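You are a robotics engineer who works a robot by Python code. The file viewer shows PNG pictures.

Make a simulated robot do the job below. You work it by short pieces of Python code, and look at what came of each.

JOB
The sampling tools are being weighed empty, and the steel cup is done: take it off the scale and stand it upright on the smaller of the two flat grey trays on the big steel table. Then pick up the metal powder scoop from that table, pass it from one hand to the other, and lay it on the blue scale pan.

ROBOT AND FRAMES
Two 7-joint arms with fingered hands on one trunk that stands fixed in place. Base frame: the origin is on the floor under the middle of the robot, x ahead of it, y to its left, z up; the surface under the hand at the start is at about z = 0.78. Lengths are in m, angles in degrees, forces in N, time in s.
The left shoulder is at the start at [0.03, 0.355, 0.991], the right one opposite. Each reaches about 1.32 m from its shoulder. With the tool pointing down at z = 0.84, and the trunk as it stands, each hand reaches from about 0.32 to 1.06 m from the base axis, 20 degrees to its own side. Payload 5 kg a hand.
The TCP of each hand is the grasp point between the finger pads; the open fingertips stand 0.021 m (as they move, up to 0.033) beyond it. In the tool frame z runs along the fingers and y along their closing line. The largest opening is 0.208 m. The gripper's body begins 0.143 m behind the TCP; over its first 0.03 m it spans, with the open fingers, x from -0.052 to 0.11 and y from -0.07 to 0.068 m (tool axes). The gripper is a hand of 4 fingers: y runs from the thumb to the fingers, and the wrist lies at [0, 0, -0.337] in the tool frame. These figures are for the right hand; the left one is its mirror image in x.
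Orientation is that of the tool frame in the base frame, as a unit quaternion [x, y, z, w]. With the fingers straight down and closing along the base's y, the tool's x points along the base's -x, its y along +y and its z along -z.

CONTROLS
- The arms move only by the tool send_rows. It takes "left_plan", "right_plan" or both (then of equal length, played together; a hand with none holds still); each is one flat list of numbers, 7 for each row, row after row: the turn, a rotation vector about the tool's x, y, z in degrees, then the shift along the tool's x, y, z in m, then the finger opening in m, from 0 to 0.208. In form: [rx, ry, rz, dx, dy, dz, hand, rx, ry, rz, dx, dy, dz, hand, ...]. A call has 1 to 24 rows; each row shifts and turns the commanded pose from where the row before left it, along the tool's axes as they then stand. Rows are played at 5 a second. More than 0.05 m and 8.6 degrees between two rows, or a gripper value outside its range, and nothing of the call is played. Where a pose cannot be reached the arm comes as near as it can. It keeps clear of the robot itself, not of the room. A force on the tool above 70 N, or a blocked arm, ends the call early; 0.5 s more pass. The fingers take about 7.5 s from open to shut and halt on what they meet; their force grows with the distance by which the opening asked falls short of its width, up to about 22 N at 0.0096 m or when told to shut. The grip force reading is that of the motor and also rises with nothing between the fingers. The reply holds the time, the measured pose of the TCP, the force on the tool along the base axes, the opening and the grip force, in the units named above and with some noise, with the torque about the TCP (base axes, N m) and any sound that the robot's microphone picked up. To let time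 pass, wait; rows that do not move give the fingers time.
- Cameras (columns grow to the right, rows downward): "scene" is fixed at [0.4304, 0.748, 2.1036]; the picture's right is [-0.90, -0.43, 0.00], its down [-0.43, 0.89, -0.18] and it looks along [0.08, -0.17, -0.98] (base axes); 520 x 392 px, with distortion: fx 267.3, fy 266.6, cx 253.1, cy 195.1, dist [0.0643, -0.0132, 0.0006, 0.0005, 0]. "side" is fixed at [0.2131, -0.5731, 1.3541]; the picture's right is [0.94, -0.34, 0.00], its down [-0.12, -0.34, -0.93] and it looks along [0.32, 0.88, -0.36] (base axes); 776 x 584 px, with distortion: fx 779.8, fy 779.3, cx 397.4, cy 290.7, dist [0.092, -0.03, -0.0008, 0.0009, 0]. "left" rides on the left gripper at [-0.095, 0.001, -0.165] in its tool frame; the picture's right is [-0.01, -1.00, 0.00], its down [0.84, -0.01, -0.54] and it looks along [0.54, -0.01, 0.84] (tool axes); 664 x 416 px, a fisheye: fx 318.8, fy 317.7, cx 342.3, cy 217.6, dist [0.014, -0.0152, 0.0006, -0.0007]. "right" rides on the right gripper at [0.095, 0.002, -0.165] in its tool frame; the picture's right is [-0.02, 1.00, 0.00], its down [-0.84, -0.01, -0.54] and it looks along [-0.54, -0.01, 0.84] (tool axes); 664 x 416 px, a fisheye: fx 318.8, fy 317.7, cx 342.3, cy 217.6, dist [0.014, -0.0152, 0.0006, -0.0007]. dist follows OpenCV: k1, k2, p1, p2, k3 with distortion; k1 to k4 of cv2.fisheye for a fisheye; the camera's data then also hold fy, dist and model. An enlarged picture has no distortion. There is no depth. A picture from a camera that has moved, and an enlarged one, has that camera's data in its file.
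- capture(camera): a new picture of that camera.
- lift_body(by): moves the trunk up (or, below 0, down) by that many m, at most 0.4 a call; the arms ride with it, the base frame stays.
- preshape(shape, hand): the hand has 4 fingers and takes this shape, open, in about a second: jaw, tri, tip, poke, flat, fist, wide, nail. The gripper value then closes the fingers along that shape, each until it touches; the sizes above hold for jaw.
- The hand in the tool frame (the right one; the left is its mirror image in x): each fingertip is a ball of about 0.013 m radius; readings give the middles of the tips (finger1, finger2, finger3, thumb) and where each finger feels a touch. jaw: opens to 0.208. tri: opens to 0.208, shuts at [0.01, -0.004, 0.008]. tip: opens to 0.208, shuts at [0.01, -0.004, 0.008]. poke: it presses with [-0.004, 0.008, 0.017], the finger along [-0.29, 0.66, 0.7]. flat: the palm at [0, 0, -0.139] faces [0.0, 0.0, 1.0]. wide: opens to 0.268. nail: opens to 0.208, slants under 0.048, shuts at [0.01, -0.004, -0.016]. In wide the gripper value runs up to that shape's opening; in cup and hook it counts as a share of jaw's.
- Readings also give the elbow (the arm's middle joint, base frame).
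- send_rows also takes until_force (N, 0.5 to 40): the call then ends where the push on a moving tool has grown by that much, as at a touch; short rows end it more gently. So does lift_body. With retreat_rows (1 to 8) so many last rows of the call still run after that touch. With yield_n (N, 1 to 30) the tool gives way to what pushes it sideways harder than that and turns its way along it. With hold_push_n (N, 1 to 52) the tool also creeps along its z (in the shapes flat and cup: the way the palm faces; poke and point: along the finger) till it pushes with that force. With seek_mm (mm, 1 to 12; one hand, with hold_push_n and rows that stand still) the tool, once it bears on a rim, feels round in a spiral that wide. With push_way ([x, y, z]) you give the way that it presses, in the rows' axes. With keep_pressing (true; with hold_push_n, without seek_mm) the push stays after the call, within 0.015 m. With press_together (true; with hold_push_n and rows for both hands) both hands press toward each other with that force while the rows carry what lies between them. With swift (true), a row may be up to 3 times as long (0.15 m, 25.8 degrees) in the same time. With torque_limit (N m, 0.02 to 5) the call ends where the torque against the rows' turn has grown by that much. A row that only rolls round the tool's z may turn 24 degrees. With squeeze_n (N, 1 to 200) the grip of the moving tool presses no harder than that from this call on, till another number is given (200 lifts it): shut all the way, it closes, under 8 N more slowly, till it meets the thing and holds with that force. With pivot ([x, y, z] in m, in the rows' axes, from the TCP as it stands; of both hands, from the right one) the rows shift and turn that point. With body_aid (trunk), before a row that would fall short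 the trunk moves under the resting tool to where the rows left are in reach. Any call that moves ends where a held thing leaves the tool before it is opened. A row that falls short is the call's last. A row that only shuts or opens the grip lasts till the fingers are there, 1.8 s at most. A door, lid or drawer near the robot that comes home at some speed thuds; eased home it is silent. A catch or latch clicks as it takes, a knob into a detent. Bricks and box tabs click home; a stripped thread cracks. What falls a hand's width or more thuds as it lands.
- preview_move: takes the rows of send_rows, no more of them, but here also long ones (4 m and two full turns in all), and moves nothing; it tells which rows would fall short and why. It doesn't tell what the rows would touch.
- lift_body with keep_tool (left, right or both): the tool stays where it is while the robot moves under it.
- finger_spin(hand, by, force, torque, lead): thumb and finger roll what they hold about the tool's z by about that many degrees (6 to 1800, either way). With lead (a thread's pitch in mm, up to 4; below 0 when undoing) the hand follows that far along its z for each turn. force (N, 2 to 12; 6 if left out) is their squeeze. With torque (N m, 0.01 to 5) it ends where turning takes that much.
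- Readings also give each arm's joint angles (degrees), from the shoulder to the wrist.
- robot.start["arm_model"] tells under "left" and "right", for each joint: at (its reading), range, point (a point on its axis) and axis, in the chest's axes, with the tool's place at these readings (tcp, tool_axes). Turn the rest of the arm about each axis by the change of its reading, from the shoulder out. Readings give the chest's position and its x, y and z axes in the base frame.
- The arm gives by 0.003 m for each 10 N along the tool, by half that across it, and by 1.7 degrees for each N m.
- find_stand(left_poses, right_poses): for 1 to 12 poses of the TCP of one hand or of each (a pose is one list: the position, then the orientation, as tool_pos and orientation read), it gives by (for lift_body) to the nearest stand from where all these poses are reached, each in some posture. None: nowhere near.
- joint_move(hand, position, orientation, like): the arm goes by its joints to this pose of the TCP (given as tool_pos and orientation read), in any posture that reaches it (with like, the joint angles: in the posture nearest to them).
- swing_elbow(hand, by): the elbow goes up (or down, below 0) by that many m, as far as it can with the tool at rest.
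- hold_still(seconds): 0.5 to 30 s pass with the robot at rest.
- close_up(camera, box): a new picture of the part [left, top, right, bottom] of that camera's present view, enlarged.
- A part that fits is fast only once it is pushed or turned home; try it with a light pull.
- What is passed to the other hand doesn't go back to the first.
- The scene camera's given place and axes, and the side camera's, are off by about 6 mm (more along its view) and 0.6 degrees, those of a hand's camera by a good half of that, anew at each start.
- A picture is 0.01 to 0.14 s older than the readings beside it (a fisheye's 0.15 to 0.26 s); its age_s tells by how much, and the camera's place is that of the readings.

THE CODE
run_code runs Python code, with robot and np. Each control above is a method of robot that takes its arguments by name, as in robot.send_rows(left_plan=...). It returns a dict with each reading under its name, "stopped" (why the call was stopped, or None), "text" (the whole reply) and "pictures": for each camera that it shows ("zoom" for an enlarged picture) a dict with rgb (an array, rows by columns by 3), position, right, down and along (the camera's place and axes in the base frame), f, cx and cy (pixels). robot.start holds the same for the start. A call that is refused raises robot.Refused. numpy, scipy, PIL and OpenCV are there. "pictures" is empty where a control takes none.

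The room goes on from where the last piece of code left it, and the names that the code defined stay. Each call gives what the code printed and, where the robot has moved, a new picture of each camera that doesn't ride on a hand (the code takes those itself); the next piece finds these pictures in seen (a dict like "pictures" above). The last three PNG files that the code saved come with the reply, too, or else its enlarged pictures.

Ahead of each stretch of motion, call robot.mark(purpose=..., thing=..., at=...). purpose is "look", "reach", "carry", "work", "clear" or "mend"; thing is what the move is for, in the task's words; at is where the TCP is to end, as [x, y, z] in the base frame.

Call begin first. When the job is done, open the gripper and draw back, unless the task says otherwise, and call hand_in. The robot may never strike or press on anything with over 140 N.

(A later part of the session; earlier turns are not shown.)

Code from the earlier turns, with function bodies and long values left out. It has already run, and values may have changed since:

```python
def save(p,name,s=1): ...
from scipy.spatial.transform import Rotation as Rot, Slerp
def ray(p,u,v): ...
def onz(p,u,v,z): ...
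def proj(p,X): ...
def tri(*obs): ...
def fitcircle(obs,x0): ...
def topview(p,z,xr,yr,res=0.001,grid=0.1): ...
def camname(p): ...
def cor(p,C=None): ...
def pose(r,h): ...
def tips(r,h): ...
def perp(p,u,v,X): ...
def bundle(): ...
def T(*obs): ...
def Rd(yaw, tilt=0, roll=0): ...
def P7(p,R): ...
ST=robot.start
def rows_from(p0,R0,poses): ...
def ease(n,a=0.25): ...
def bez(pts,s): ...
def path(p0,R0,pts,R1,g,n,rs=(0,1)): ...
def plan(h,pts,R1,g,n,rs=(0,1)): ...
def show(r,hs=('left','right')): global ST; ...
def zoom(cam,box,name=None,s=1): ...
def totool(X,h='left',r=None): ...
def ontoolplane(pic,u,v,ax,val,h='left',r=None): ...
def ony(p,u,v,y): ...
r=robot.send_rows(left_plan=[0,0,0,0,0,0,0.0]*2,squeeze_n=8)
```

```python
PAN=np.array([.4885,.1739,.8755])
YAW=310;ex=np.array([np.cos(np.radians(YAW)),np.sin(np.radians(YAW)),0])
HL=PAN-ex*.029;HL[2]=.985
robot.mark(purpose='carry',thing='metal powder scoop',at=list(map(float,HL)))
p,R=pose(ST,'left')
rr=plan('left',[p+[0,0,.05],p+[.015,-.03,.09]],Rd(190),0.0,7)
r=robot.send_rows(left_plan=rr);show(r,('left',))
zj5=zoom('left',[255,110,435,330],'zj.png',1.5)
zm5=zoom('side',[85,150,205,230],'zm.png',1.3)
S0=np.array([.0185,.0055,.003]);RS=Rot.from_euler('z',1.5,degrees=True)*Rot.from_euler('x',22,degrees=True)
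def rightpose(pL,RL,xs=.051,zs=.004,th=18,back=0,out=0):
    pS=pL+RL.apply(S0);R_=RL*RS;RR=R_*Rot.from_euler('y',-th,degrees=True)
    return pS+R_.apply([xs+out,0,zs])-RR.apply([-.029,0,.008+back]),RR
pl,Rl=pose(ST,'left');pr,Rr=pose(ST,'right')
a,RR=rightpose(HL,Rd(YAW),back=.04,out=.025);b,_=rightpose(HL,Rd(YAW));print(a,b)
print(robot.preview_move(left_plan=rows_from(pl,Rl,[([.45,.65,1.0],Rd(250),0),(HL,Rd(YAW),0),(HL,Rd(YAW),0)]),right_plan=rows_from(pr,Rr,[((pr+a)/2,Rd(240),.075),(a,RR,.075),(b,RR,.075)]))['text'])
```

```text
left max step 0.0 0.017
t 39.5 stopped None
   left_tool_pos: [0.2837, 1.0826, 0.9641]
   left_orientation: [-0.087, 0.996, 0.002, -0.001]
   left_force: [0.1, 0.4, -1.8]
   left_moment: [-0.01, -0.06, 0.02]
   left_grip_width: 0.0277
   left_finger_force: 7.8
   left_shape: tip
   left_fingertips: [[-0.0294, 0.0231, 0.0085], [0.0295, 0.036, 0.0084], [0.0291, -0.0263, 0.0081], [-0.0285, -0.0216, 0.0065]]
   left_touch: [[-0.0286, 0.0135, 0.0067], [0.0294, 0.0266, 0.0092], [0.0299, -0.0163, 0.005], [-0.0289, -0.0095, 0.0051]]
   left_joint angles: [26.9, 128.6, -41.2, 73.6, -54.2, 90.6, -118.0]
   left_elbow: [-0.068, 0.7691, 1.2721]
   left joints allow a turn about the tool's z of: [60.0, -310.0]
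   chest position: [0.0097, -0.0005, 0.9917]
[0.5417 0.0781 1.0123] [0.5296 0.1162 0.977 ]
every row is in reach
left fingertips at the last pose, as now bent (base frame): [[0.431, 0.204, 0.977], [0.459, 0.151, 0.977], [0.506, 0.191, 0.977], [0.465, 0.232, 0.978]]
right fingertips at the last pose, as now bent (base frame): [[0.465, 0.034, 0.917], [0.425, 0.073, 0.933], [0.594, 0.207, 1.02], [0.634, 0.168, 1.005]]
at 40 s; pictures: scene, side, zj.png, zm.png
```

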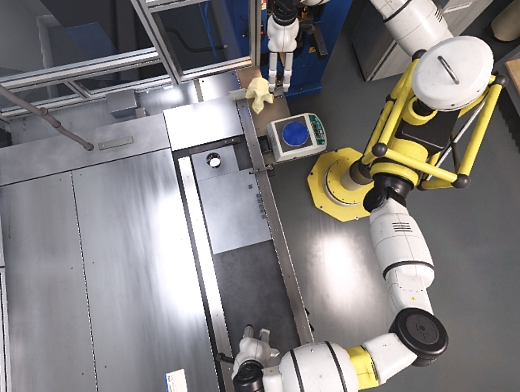

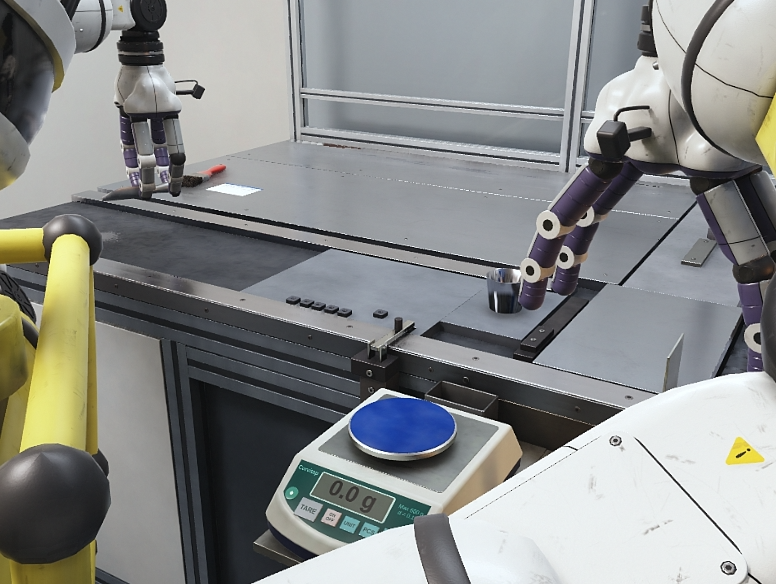

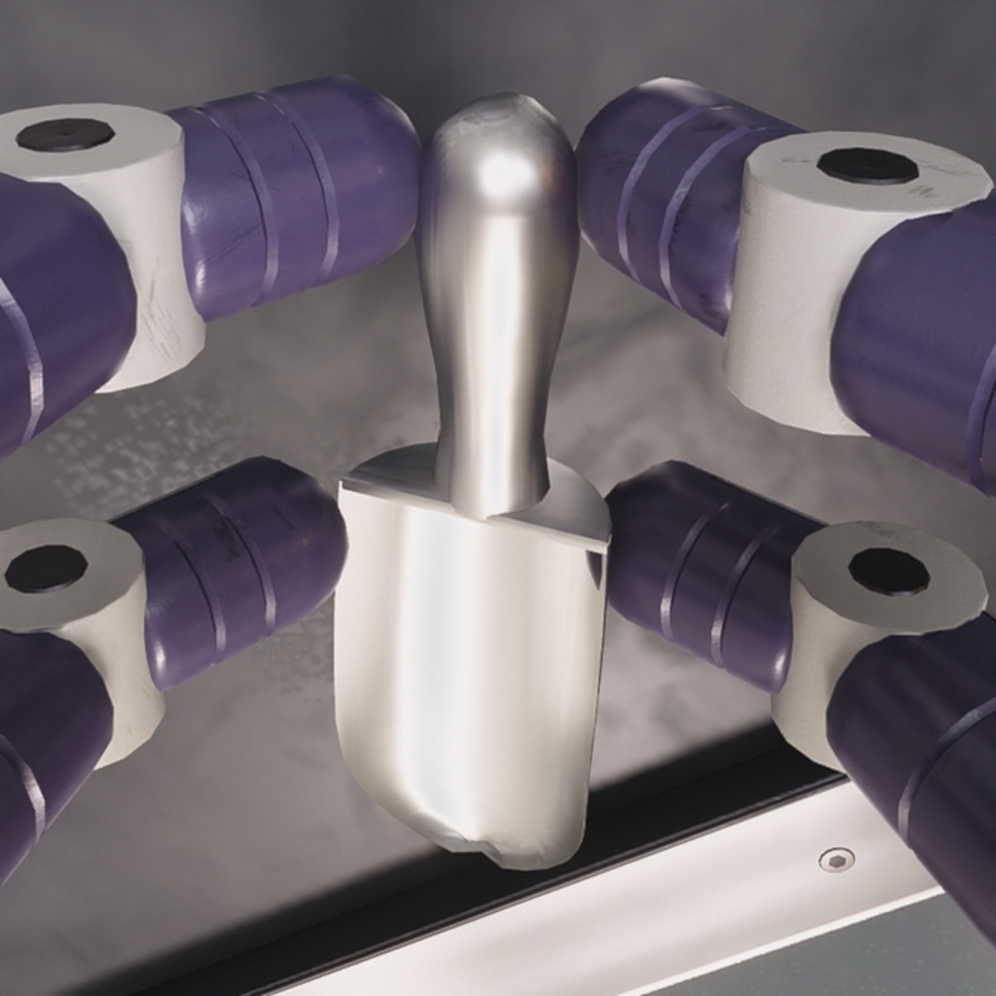

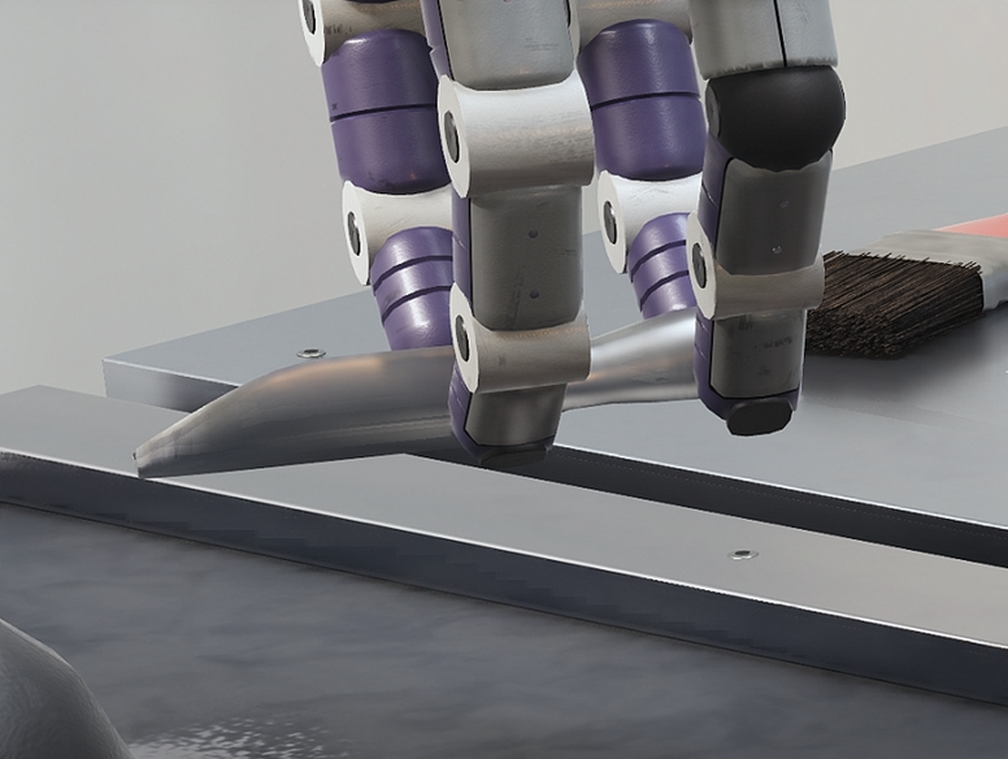

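```python
_e=ease
ease=lambda n,a=0.17:_e(n,a)
rl=plan('left',[[.50,.74,1.0],[.52,.42,1.0],HL],Rd(YAW),0.0,24,rs=(0,.97))
ease=_e
rrr=plan('right',[[.60,.0,1.06],a],RR,.075,24,rs=(.15,.97))
pv=robot.preview_move(left_plan=rl,right_plan=rrr)['text'];print(pv)
if pv.startswith('every') and np.linalg.norm(np.array(rl).reshape(-1,7)[:,3:6],axis=1).max()<.05:
    r=robot.send_rows(left_plan=rl,right_plan=rrr);show(r)
    H1=dict(ST)
    zl=zoom('left',[255,130,435,380],'zl.png',1.5)
    r1=robot.capture(camera='right')['pictures']['right'];r1['cam']='right';save(r1,'r1.png',1.6)
    zs=zoom('side',[300,200,540,380],'zs.png',1.3)
```

```text
left max step 5.9 0.045
right max step 6.9 0.009
every row is in reach
left fingertips at the last pose, as now bent (base frame): [[0.432, 0.204, 0.977], [0.459, 0.151, 0.978], [0.507, 0.191, 0.978], [0.466, 0.232, 0.978]]
right fingertips at the last pose, as now bent (base frame): [[0.477, -0.004, 0.952], [0.438, 0.035, 0.969], [0.606, 0.169, 1.055], [0.646, 0.13, 1.04]]
t 44.9 stopped None
   left_tool_pos: [0.4674, 0.1957, 0.986]
   left_orientation: [0.906, -0.423, 0.0, -0.001]
   left_force: [0.1, -0.2, -0.7]
   left_moment: [0.03, 0.01, -0.04]
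   left_grip_width: 0.0275
   left_finger_force: 7.5
   left_shape: tip
   left_fingertips: [[-0.0294, 0.0231, 0.0085], [0.0295, 0.036, 0.0084], [0.0291, -0.0263, 0.0081], [-0.0288, -0.0201, 0.0079]]
   left_touch: [[-0.0288, 0.0128, 0.0066], [0.0302, 0.0263, 0.0085], [0.0293, -0.0161, 0.0054], [-0.029, -0.0102, 0.0057]]
   left_joint angles: [-29.4, 144.6, 64.9, 117.6, -43.6, 83.1, 108.3]
   left_elbow: [0.2685, 0.622, 1.3522]
   right_tool_pos: [0.5421, 0.0773, 1.0109]
   right_orientation: [0.887, -0.394, -0.056, -0.236]
   right_force: [-0.4, -0.1, 0.4]
   right_moment: [-0.03, 0.01, 0.02]
   right_grip_width: 0.0757
   right_finger_force: 0.0
   right_shape: jaw
   right_fingertips: [[0.0293, 0.0498, 0.0084], [-0.0291, 0.0501, 0.008], [-0.0292, -0.0502, 0.0087], [0.029, -0.0514, 0.008]]
   right_joint angles: [106.6, 21.7, -67.8, 107.4, -73.9, 83.9, 49.8]
   right_elbow: [0.4983, -0.5099, 1.1259]
   left joints allow a turn about the tool's z of: [300.0, -60.0]
   right joints allow a turn about the tool's z of: [190.0, -220.0]
   chest position: [0.0096, -0.0006, 0.9921]
at 45 s; pictures: scene, side, zl.png, r1.png, zs.png
```

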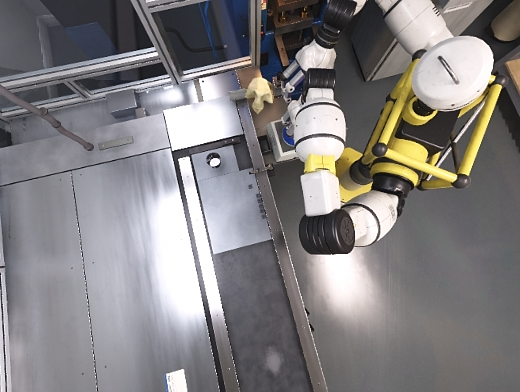

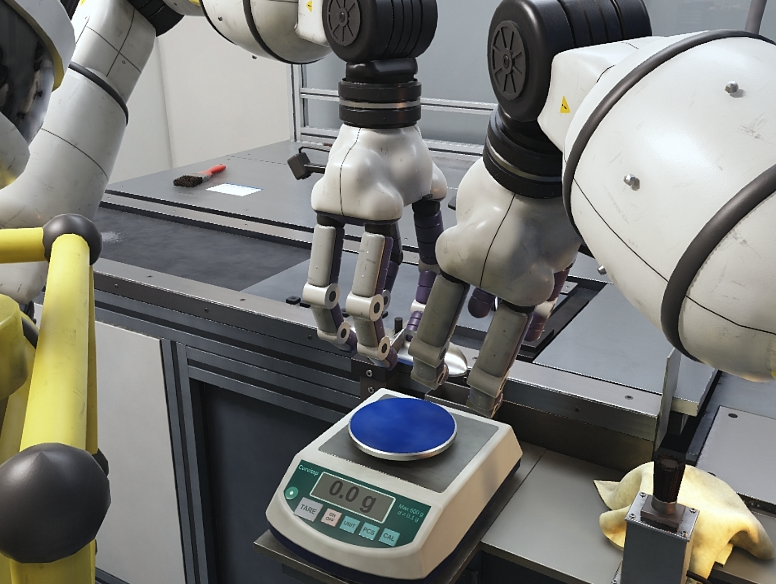

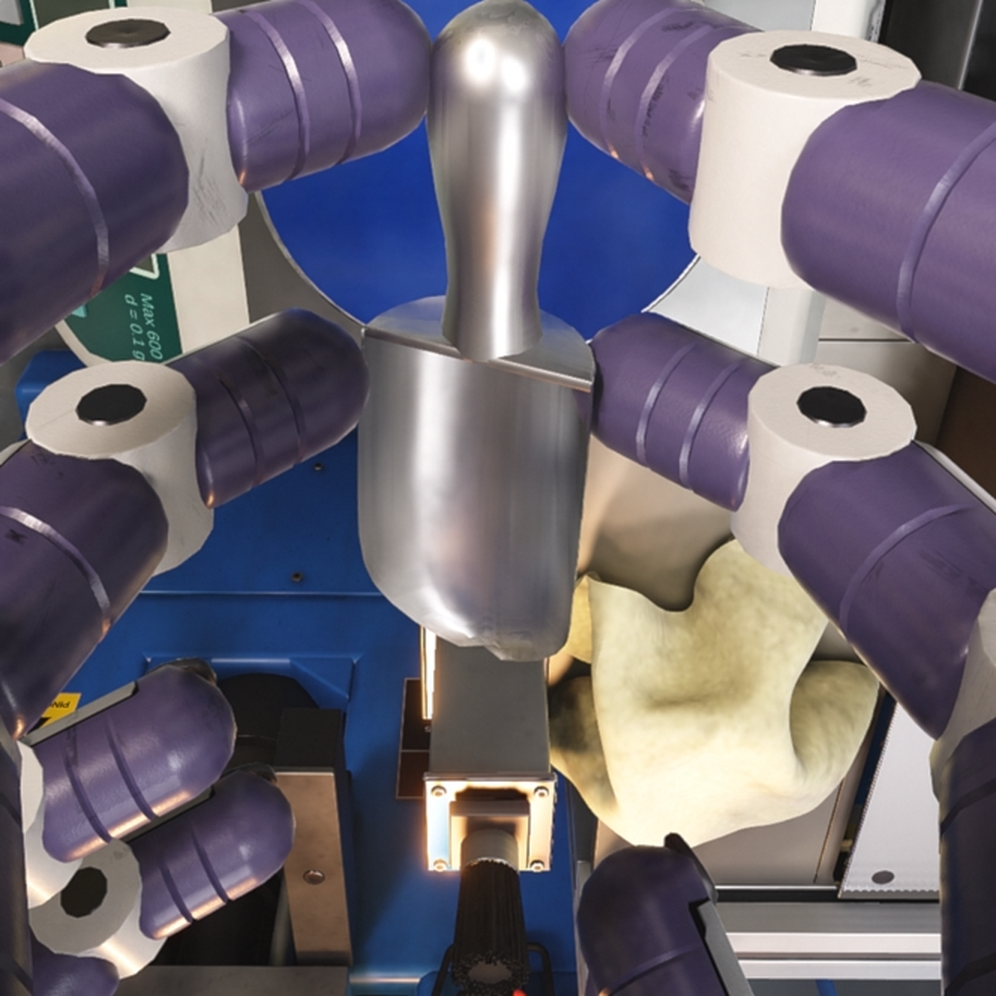

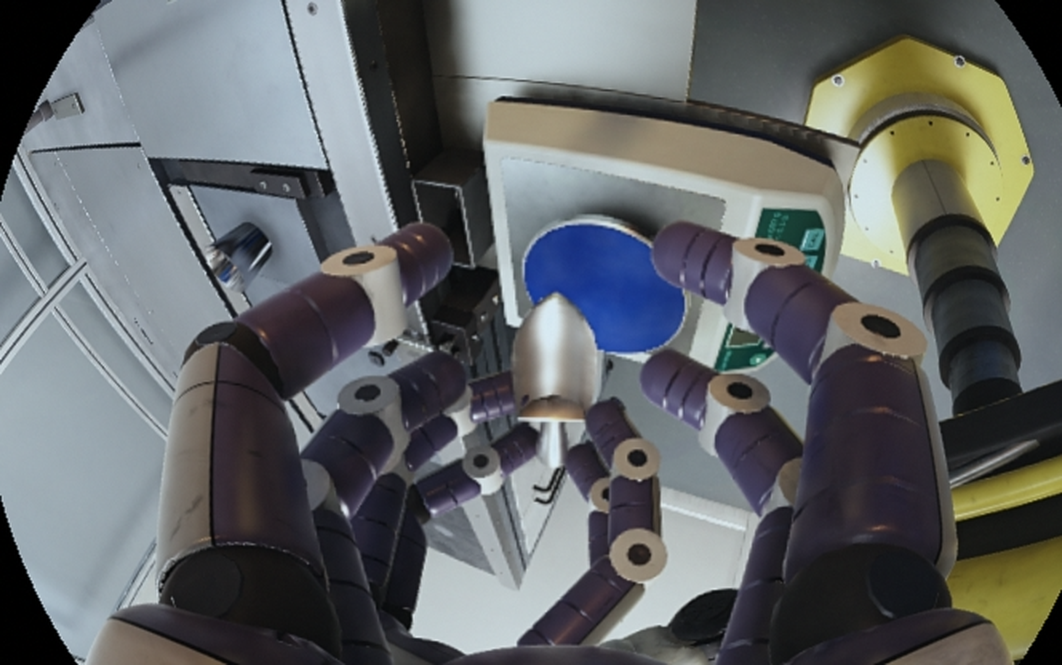

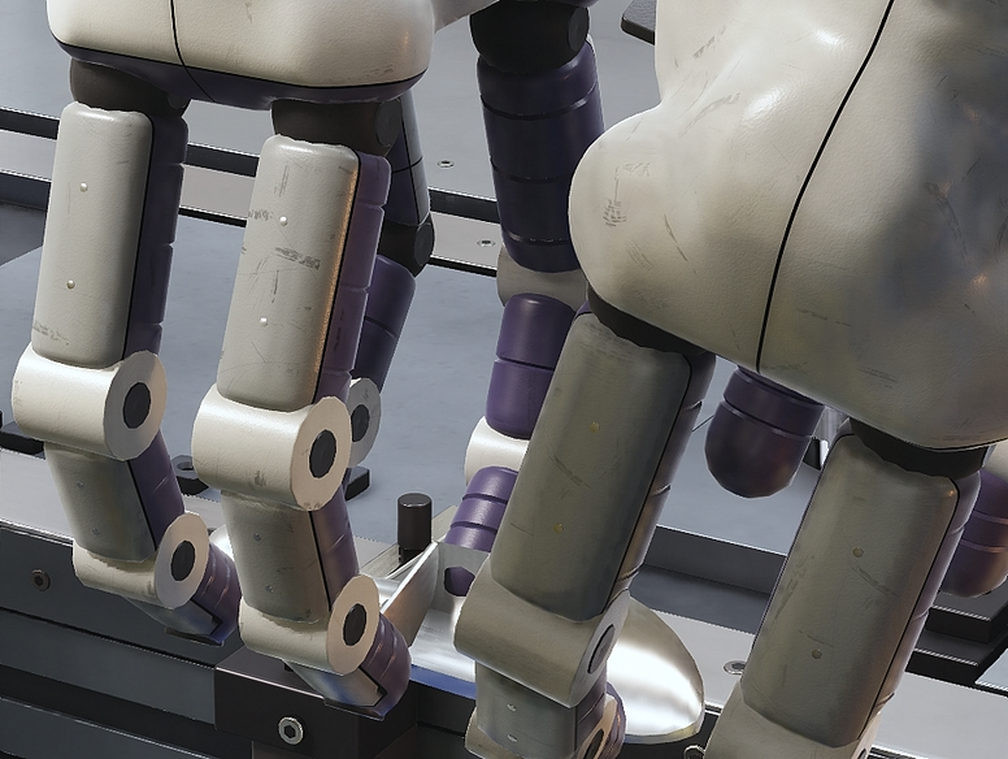

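```python
zr=zoom('right',[290,170,405,300],'zr.png',1.5)
zs2=zoom('side',[365,315,485,400],'zs2.png',1.3)
pL,RL=pose(ST,'left');pS=pL+RL.apply(S0);R_=RL*RS
M=np.array([[0,.0215,0],[0,-.0215,0],[.05,.0215,0],[.05,-.0215,0],[.0895,0,.011]])
W=pS+R_.apply(M)
print(proj(cor(zr),W)*1.5,proj(cor(zl),W)*1.5,proj(cor(zs2),W)*1.3,sep='\n')
```

```text
[[679.4914 702.0633]
 [349.0151 703.6809]
 [707.1955 470.0999]
 [329.5019 472.2142]
 [520.5052 157.5621]]
[[359.4494 313.0397]
 [588.9025 371.6567]
 [365.0692 524.4459]
 [566.6567 588.469 ]
 [478.0033 655.4684]]
[[133.3503 344.0036]
 [294.4468 126.8273]
 [462.2851 436.7978]
 [618.1925 210.6486]
 [825.2318 455.1687]]
at 45 s; pictures: zr.png, zs2.png
```

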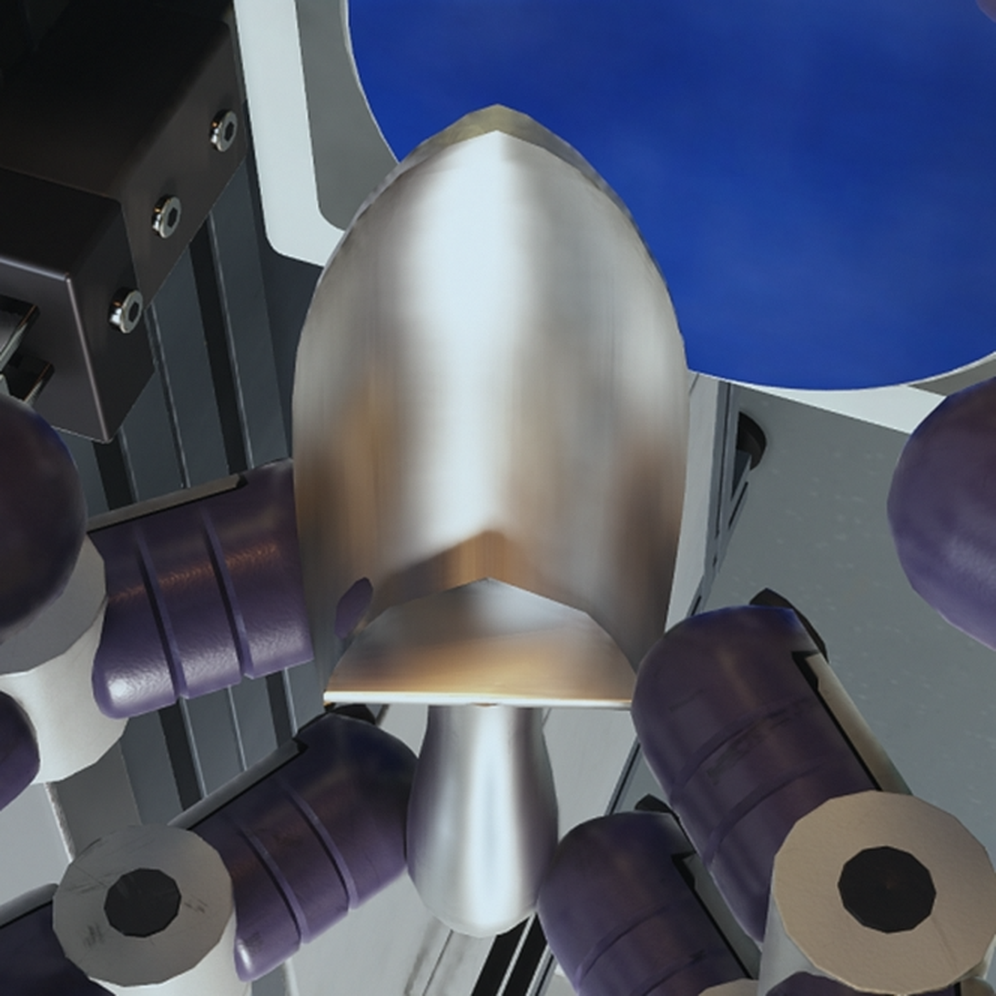

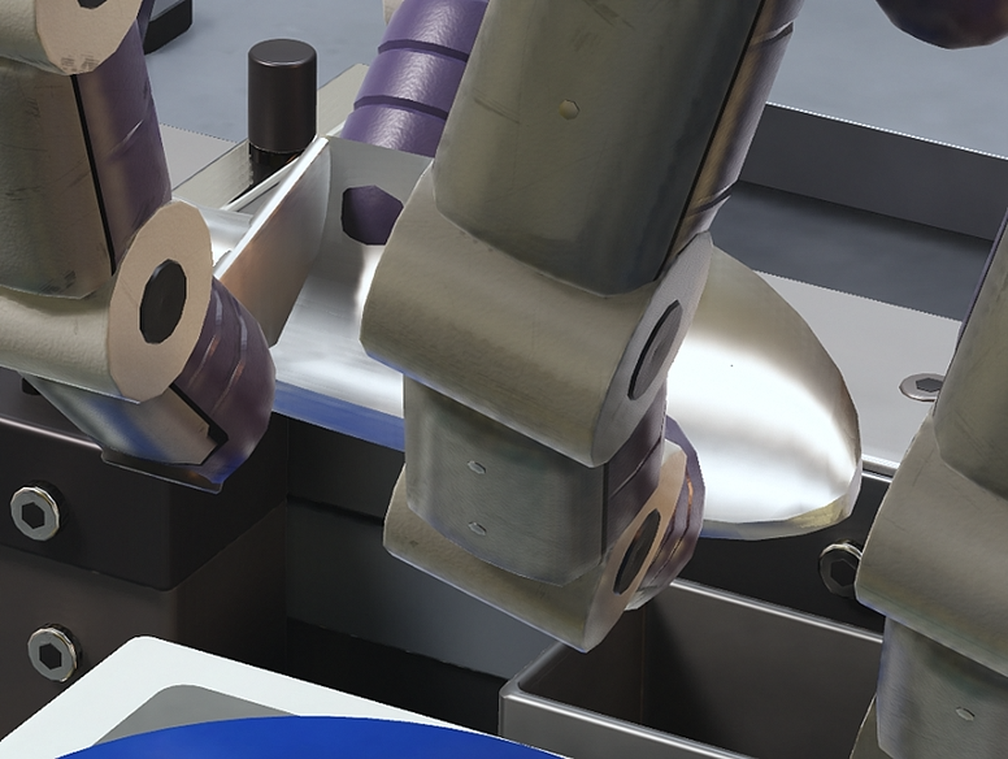

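```python
def toS(X): return R_.inv().apply(np.array(X)-pS)
for nm,obs in [('c1',[(zr,324/1.5,703/1.5),(zl,592/1.5,384/1.5),(zs2,321/1.3,135/1.3)]),('c1 RL',[(zr,324/1.5,703/1.5),(zl,592/1.5,384/1.5)]),('c1 LS',[(zl,592/1.5,384/1.5),(zs2,321/1.3,135/1.3)]),('c2',[(zr,655/1.5,709/1.5),(zl,361/1.5,329/1.5)]),('tiptop',[(zr,499/1.5,131/1.5),(zs2,838/1.3,497/1.3),(zl,467/1.5,643/1.5)]),('tipbot',[(zr,498/1.5,104/1.5),(zs2,832/1.3,530/1.3)])]:
    X,e=T(*obs);print(nm,toS(X),e)
print('right tips in zr',proj(cor(zr),tips(ST,'right'))*1.5)
print('left tips in zr',proj(cor(zr),tips(ST,'left'))*1.5)
print('right tips in zl',proj(cor(zl),tips(ST,'right'))*1.5)
print('left tips in zl',proj(cor(zl),tips(ST,'left'))*1.5)
print('right tips in zs',proj(cor(zs),tips(ST,'right'))*1.3)
print('left tips in zs',proj(cor(zs),tips(ST,'left'))*1.3)
print(toS(tips(ST,'left')),toS(tips(ST,'right')))
```

```text
c1 [ 0.0026 -0.0231  0.0001] [0.002, 0.0009, 0.0016]
c1 RL [ 0.0016 -0.0236 -0.0011] [0.0011, 0.0011]
c1 LS [ 0.0034 -0.0221  0.0012] [0.0002, 0.0002]
c2 [ 0.0015  0.019  -0.0024] [0.0009, 0.0009]
tiptop [0.0907 0.0013 0.0147] [0.0036, 0.0017, 0.0028]
tipbot [ 0.0863 -0.0015  0.0251] [0.0021, 0.0021]
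right tips in zr [[1148.6988 -134.3397]
 [1060.5802  473.8125]
 [ -24.5325  476.2845]
 [-129.0498 -118.414 ]]
left tips in zr [[646.122  886.4833]
 [757.0356 695.3485]
 [301.3923 555.1109]
 [370.9937 794.0579]]
right tips in zl [[249.8581 820.8865]
 [180.0582 727.7822]
 [651.7316 909.5645]
 [649.5784 988.6329]]
left tips in zl [[357.8801  59.7389]
 [302.9067 374.0536]
 [646.1254 377.3728]
 [638.0822  68.27  ]]
right tips in zs [[795.8479 834.9845]
 [573.9198 723.2082]
 [754.3434 451.7723]
 [964.8879 544.8329]]
left tips in zs [[194.523  593.9671]
 [356.733  662.0901]
 [474.5996 573.6033]
 [283.0008 536.0912]]
[[-0.0474  0.0195 -0.002 ]
 [ 0.0118  0.03   -0.0063]
 [ 0.0098 -0.0278  0.0167]
 [-0.048  -0.0207  0.0137]] [[ 0.146   0.0486 -0.0129]
 [ 0.0905  0.049  -0.0312]
 [ 0.0899 -0.0513 -0.0304]
 [ 0.1455 -0.0526 -0.0131]]
at 45 s; pictures: none, as the robot has not moved
```

```python
b,RR=rightpose(pL,RL,xs=.052,zs=.0045)
mid,_=rightpose(pL,RL,xs=.052,zs=.0045,back=.012,out=.004)
robot.mark(purpose='reach',thing='metal powder scoop',at=list(map(float,b)))
rrr=plan('right',[mid,b],RR,.07,7)
pv=robot.preview_move(right_plan=rrr)['text'];print(pv)
if pv.startswith('every'):
    r=robot.send_rows(right_plan=rrr);show(r)
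    pL,RL=pose(ST,'left');pS=pL+RL.apply(S0);R_=RL*RS
    print(toS(tips(ST,'right')))
    zl2=zoom('left',[255,130,435,380],'zl.png',1.5)
    zr2=zoom('right',[260,130,430,340],'zr.png',1.5)
    zs3=zoom('side',[345,290,505,410],'zs.png',1.3)
```

```text
right max step 0.0 0.009
every row is in reach
right fingertips at the last pose, as now bent (base frame): [[0.511, 0.072, 0.944], [0.471, 0.111, 0.961], [0.544, 0.168, 0.999], [0.584, 0.13, 0.982]]
t 46.8 stopped None
   left_tool_pos: [0.4675, 0.196, 0.9861]
   left_orientation: [0.906, -0.423, 0.0, 0.0]
   left_force: [-0.4, -0.6, -0.2]
   left_moment: [0.02, 0.03, 0.02]
   left_grip_width: 0.0258
   left_finger_force: 8.4
   left_shape: tip
   left_fingertips: [[-0.0292, 0.0234, 0.0073], [0.0295, 0.036, 0.0084], [0.0291, -0.0263, 0.0081], [-0.0282, -0.021, 0.0089]]
   left_touch: [[-0.0296, 0.0116, 0.007], [0.0297, 0.0245, 0.0085], [0.0292, -0.0162, 0.0061], [-0.0286, -0.01, 0.0069]]
   left_joint angles: [-29.4, 144.5, 64.9, 117.6, -43.5, 83.1, 108.2]
   left_elbow: [0.2713, 0.6257, 1.3521]
   right_tool_pos: [0.5264, 0.1168, 0.9783]
   right_orientation: [0.886, -0.394, -0.058, -0.237]
   right_force: [-1.0, 0.6, 0.6]
   right_moment: [-0.02, -0.01, -0.01]
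   right_grip_width: 0.0683
   right_finger_force: 0.1
   right_shape: jaw
   right_fingertips: [[0.0288, 0.0484, 0.0082], [-0.029, 0.0473, 0.0086], [-0.0291, -0.0484, 0.0096], [0.0295, -0.0467, 0.009]]
   right_joint angles: [105.3, 18.6, -69.8, 108.8, -77.1, 81.0, 53.3]
   right_elbow: [0.5086, -0.4843, 1.1142]
   right joints allow a turn about the tool's z of: [190.0, -220.0]
   chest position: [0.0096, -0.0004, 0.9921]
[[ 0.1048  0.0484  0.0219]
 [ 0.0498  0.0474  0.0043]
 [ 0.0493 -0.0483  0.0052]
 [ 0.1052 -0.0467  0.0229]]
at 47 s; pictures: scene, side, zl.png, zr.png, zs.png
```

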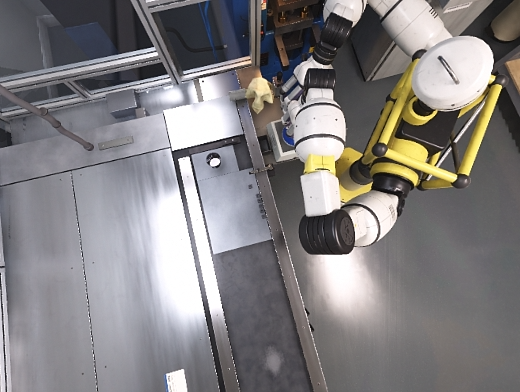

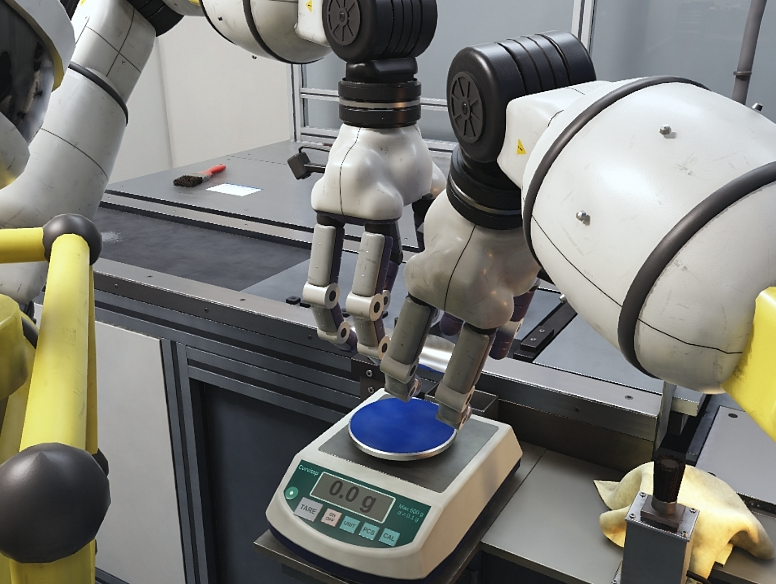

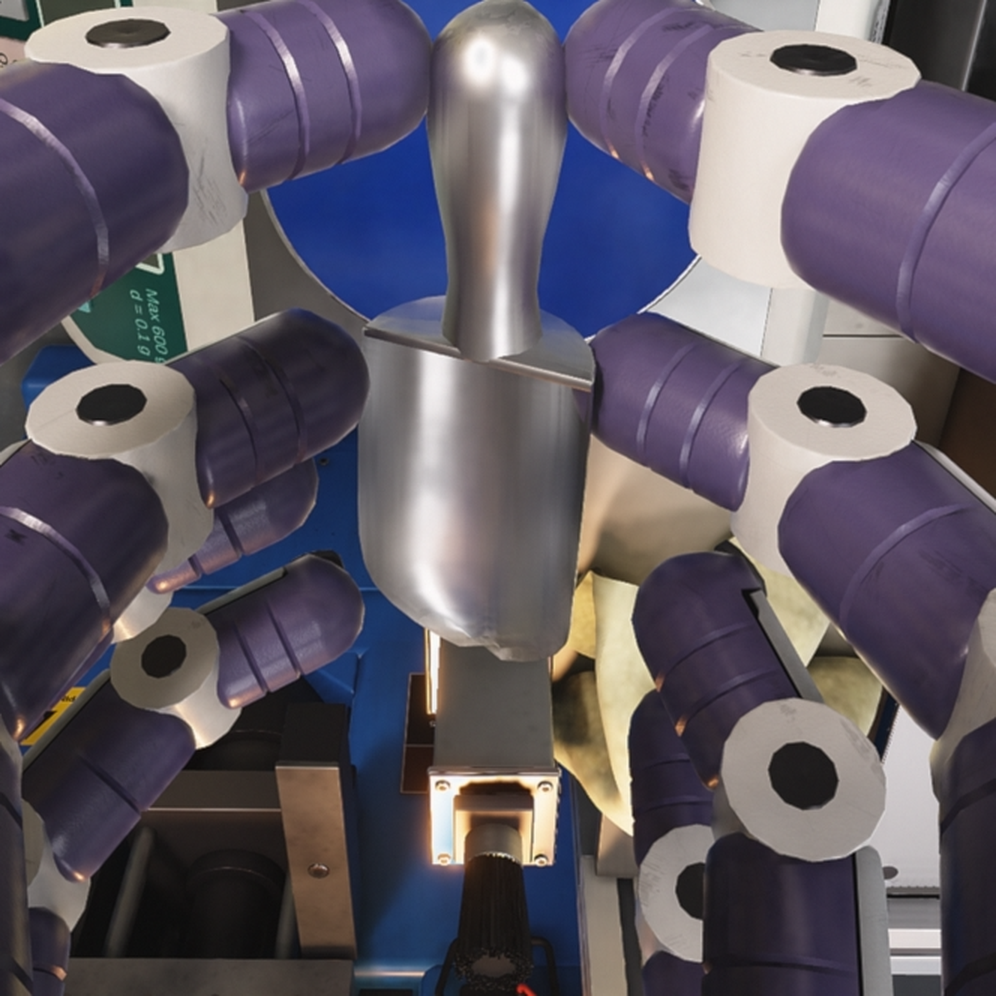

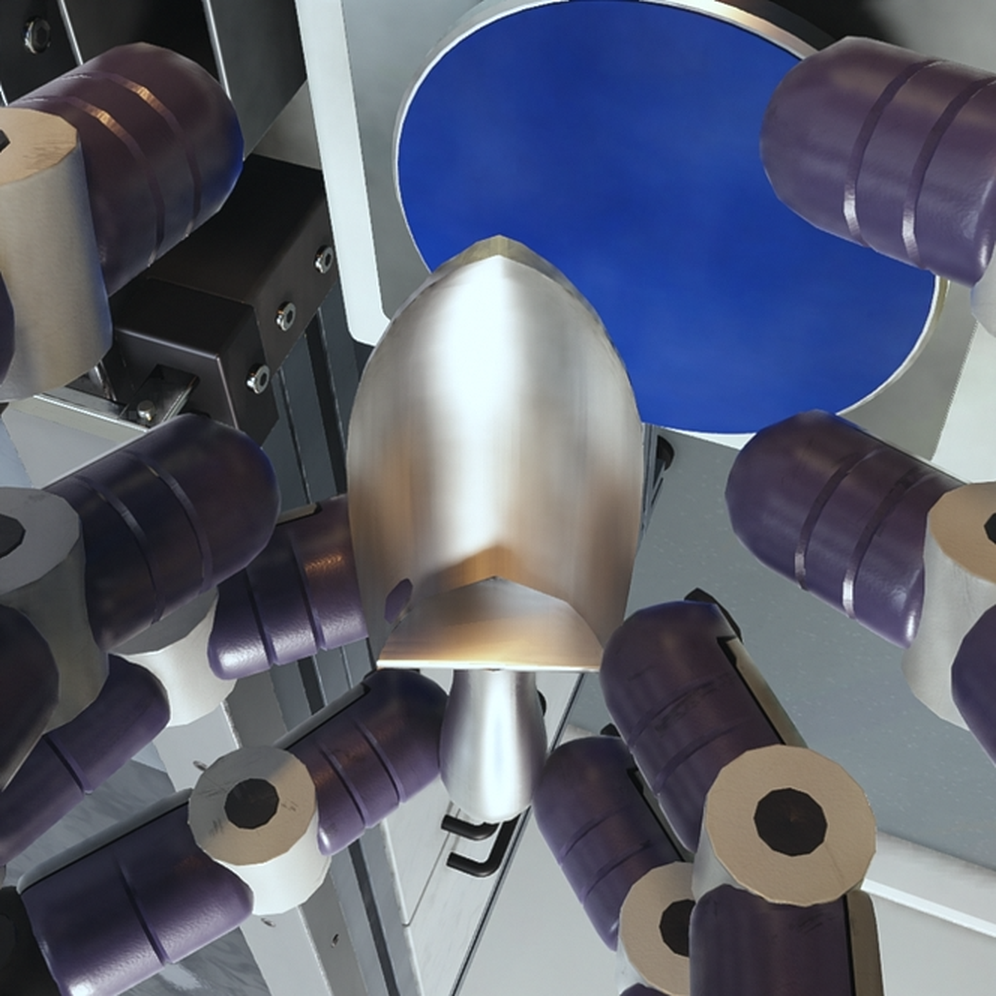

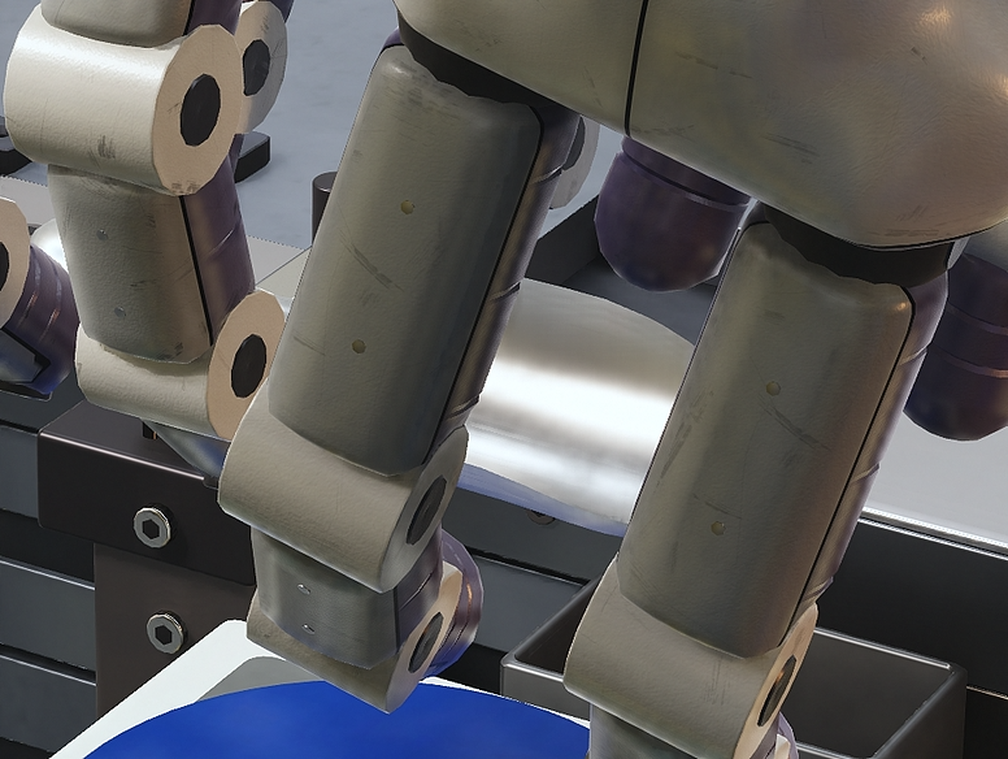

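```python
r=robot.send_rows(right_plan=[0,0,0,0,0,0,0.0]*2,squeeze_n=14);show(r)
print(toS(tips(ST,'right')))
zl2=zoom('left',[255,130,435,380],'zl.png',1.5)
zr2=zoom('right',[260,130,430,340],'zr.png',1.5)
zs3=zoom('side',[345,290,505,410],'zs.png',1.3)
```

```text
t 52.2 stopped None
   left_tool_pos: [0.4675, 0.1959, 0.986]
   left_orientation: [0.906, -0.424, 0.0, 0.0]
   left_force: [-0.3, -1.0, -1.1]
   left_mean force: [-0.17, -0.21, -1.26]
   left_moment: [0.02, 0.06, -0.02]
   left_grip_width: 0.0254
   left_finger_force: 8.1
   left_shape: tip
   left_fingertips: [[-0.0293, 0.0226, 0.0079], [0.0295, 0.036, 0.0084], [0.0291, -0.0263, 0.0081], [-0.0282, -0.021, 0.0089]]
   left_touch: [[-0.0293, 0.0135, 0.0084], [0.0294, 0.0257, 0.0093], [0.0291, -0.0163, 0.0063], [-0.0284, -0.0099, 0.0064]]
   left_joint angles: [-29.4, 144.5, 64.9, 117.6, -43.5, 83.1, 108.2]
   left_elbow: [0.2713, 0.6257, 1.3521]
   right_tool_pos: [0.5266, 0.1166, 0.9784]
   right_orientation: [0.886, -0.395, -0.059, -0.238]
   right_force: [0.4, -0.4, 0.3]
   right_mean force: [0.23, 0.09, 0.25]
   right_moment: [-0.01, -0.01, -0.01]
   right_grip_width: 0.0107
   right_finger_force: 3.1
   right_shape: jaw
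   right_fingertips: [[0.0287, 0.0143, 0.0078], [-0.0291, 0.0317, 0.0084], [-0.0291, -0.0352, 0.0096], [0.029, -0.0081, 0.0072]]
   right_touch: [-, [-0.0303, 0.0208, 0.0055], [-0.0297, -0.0242, 0.0075], -]
   right_joint angles: [105.3, 18.6, -69.8, 108.9, -77.1, 81.0, 53.3]
   right_elbow: [0.5081, -0.4858, 1.1161]
   right joints allow a turn about the tool's z of: [190.0, -220.0]
   chest position: [0.0096, -0.0005, 0.9921]
[[ 0.1051  0.0143  0.0215]
 [ 0.05    0.0316  0.0039]
 [ 0.0497 -0.0353  0.005 ]
 [ 0.1056 -0.0081  0.021 ]]
at 54 s; pictures: scene, side, zl.png, zr.png, zs.png
```

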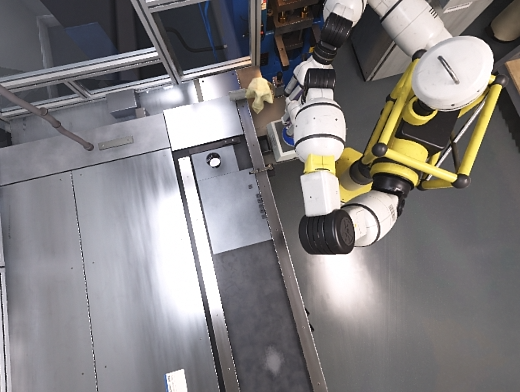

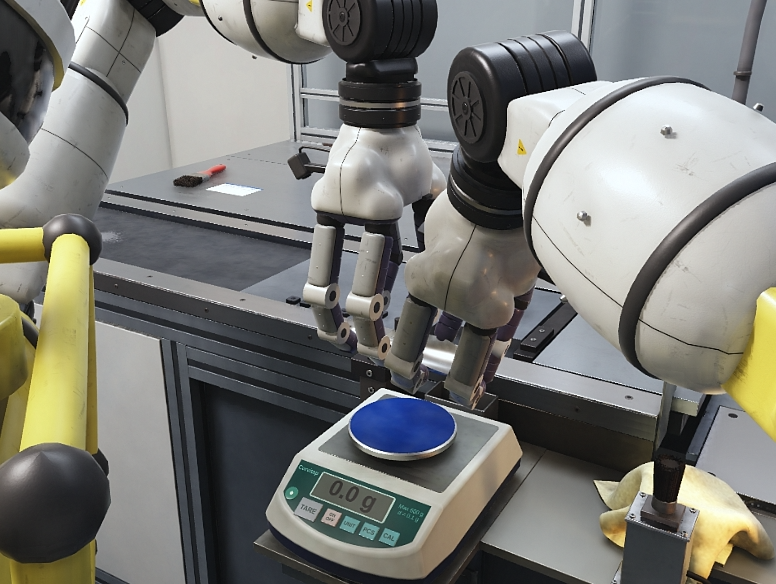

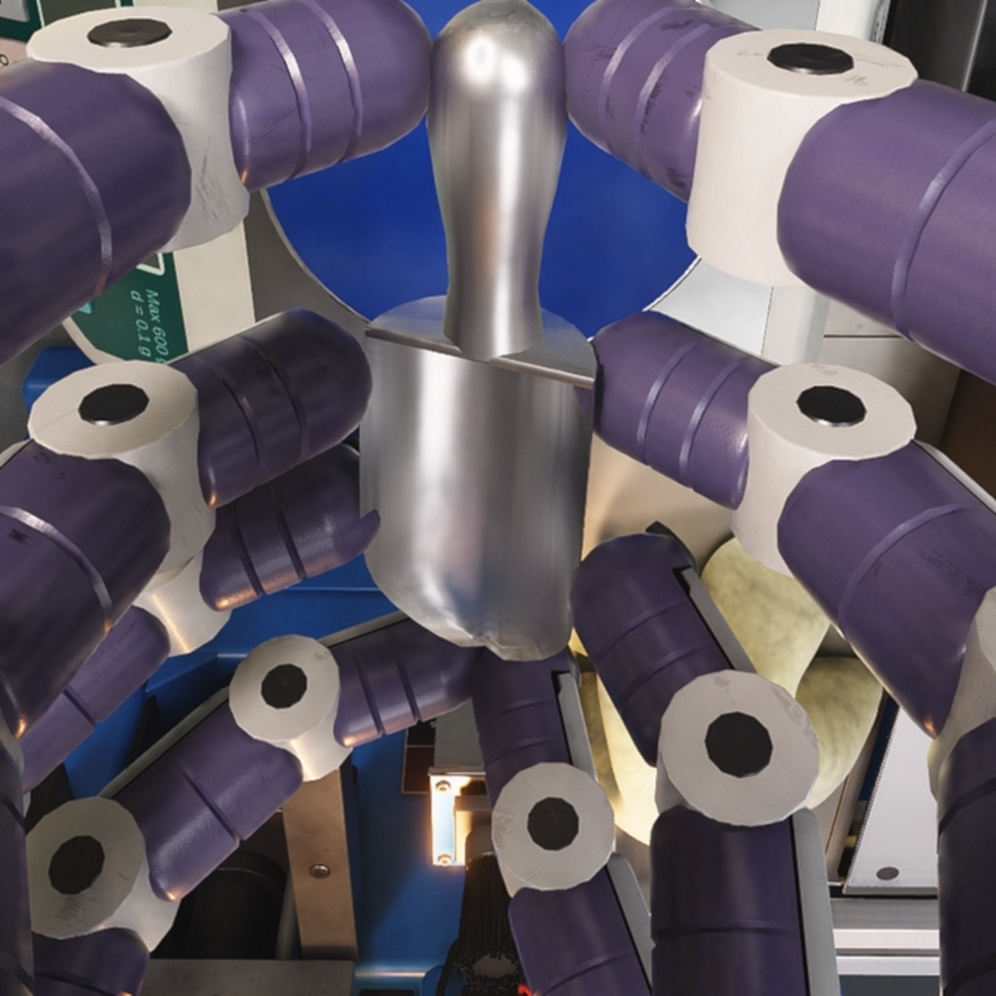

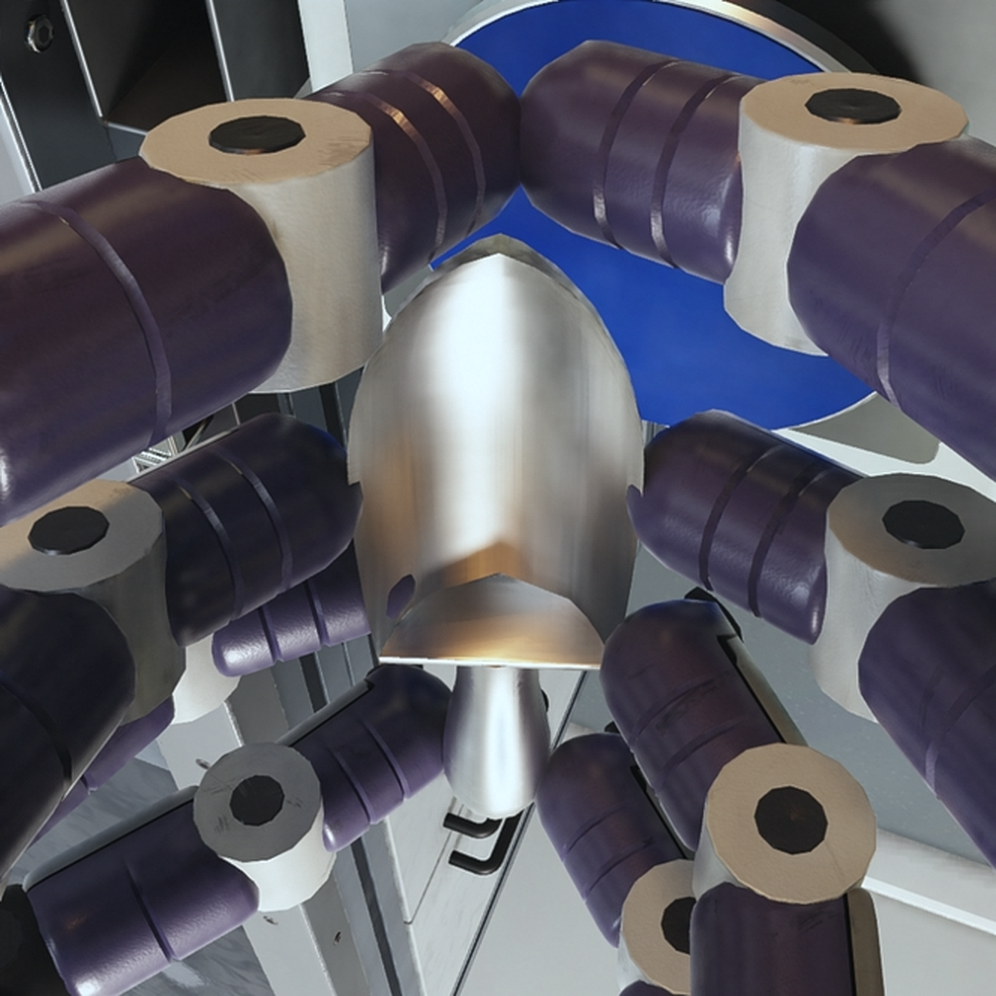

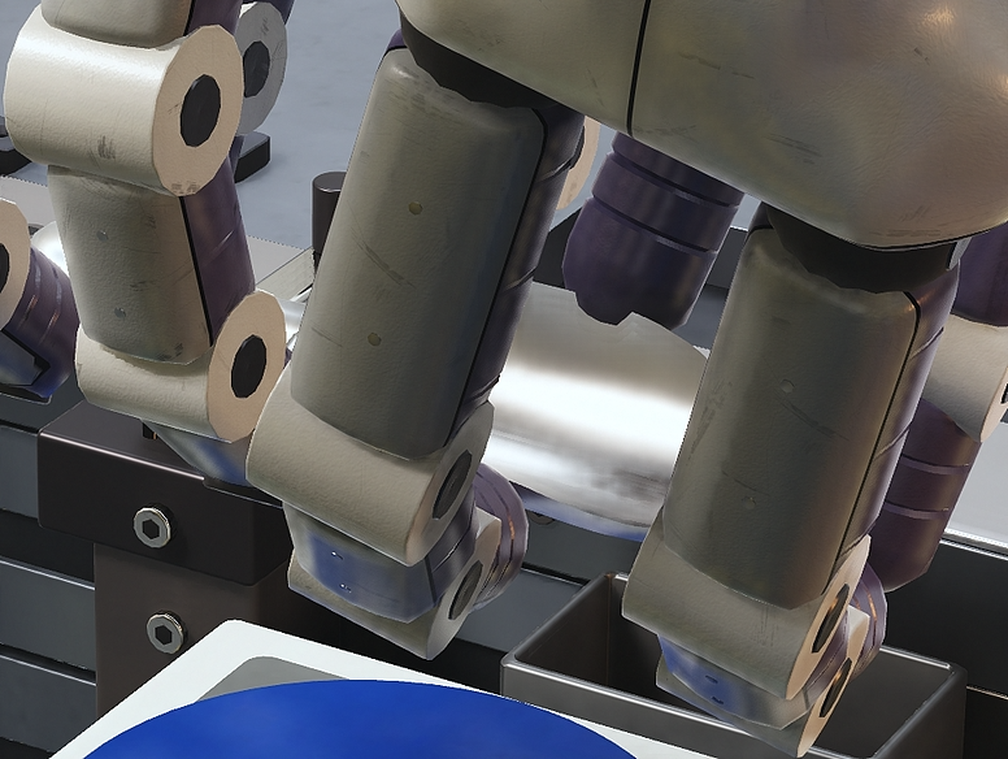

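```python
c=robot.capture(camera='right');print({k:v for k,v in c.items() if k!='pictures'})
if 'right_finger_force' not in c:
    r=robot.hold_still(seconds=0.5);show(r)
```

```text
{'stopped': None, 'text': 'taken', 'taken': ''}
t 56.8 stopped None
   left_tool_pos: [0.4675, 0.1959, 0.986]
   left_orientation: [0.906, -0.424, 0.0, 0.0]
   left_force: [-1.2, -0.5, -0.4]
   left_mean force: [-0.01, -0.55, -1.45]
   left_moment: [0.06, 0.06, -0.02]
   left_grip_width: 0.0254
   left_finger_force: 7.8
   left_shape: tip
   left_fingertips: [[-0.0293, 0.0226, 0.0079], [0.0295, 0.036, 0.0084], [0.0291, -0.0263, 0.0081], [-0.0282, -0.021, 0.0089]]
   left_touch: [[-0.0292, 0.0129, 0.0079], [0.0299, 0.0259, 0.0092], [0.029, -0.0164, 0.006], [-0.0287, -0.0093, 0.0065]]
   left_joint angles: [-29.4, 144.5, 64.9, 117.6, -43.5, 83.1, 108.2]
   left_elbow: [0.2713, 0.6257, 1.3521]
   right_tool_pos: [0.5266, 0.1166, 0.9784]
   right_orientation: [0.886, -0.395, -0.059, -0.238]
   right_force: [-0.2, 0.6, 0.4]
   right_mean force: [0.3, 0.34, 0.18]
   right_moment: [0.02, 0.0, 0.01]
   right_grip_width: 0.0107
   right_finger_force: 3.7
   right_shape: jaw
   right_fingertips: [[0.0287, 0.0143, 0.0078], [-0.0291, 0.0317, 0.0084], [-0.0291, -0.0352, 0.0096], [0.029, -0.0081, 0.0072]]
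   right_touch: [-, [-0.03, 0.0211, 0.0063], [-0.0302, -0.0241, 0.0079], -]
   right_joint angles: [105.3, 18.6, -69.8, 108.9, -77.1, 81.0, 53.3]
   right_elbow: [0.5081, -0.4858, 1.1161]
   chest position: [0.0097, -0.0005, 0.9921]
at 57 s; pictures: scene, side
```

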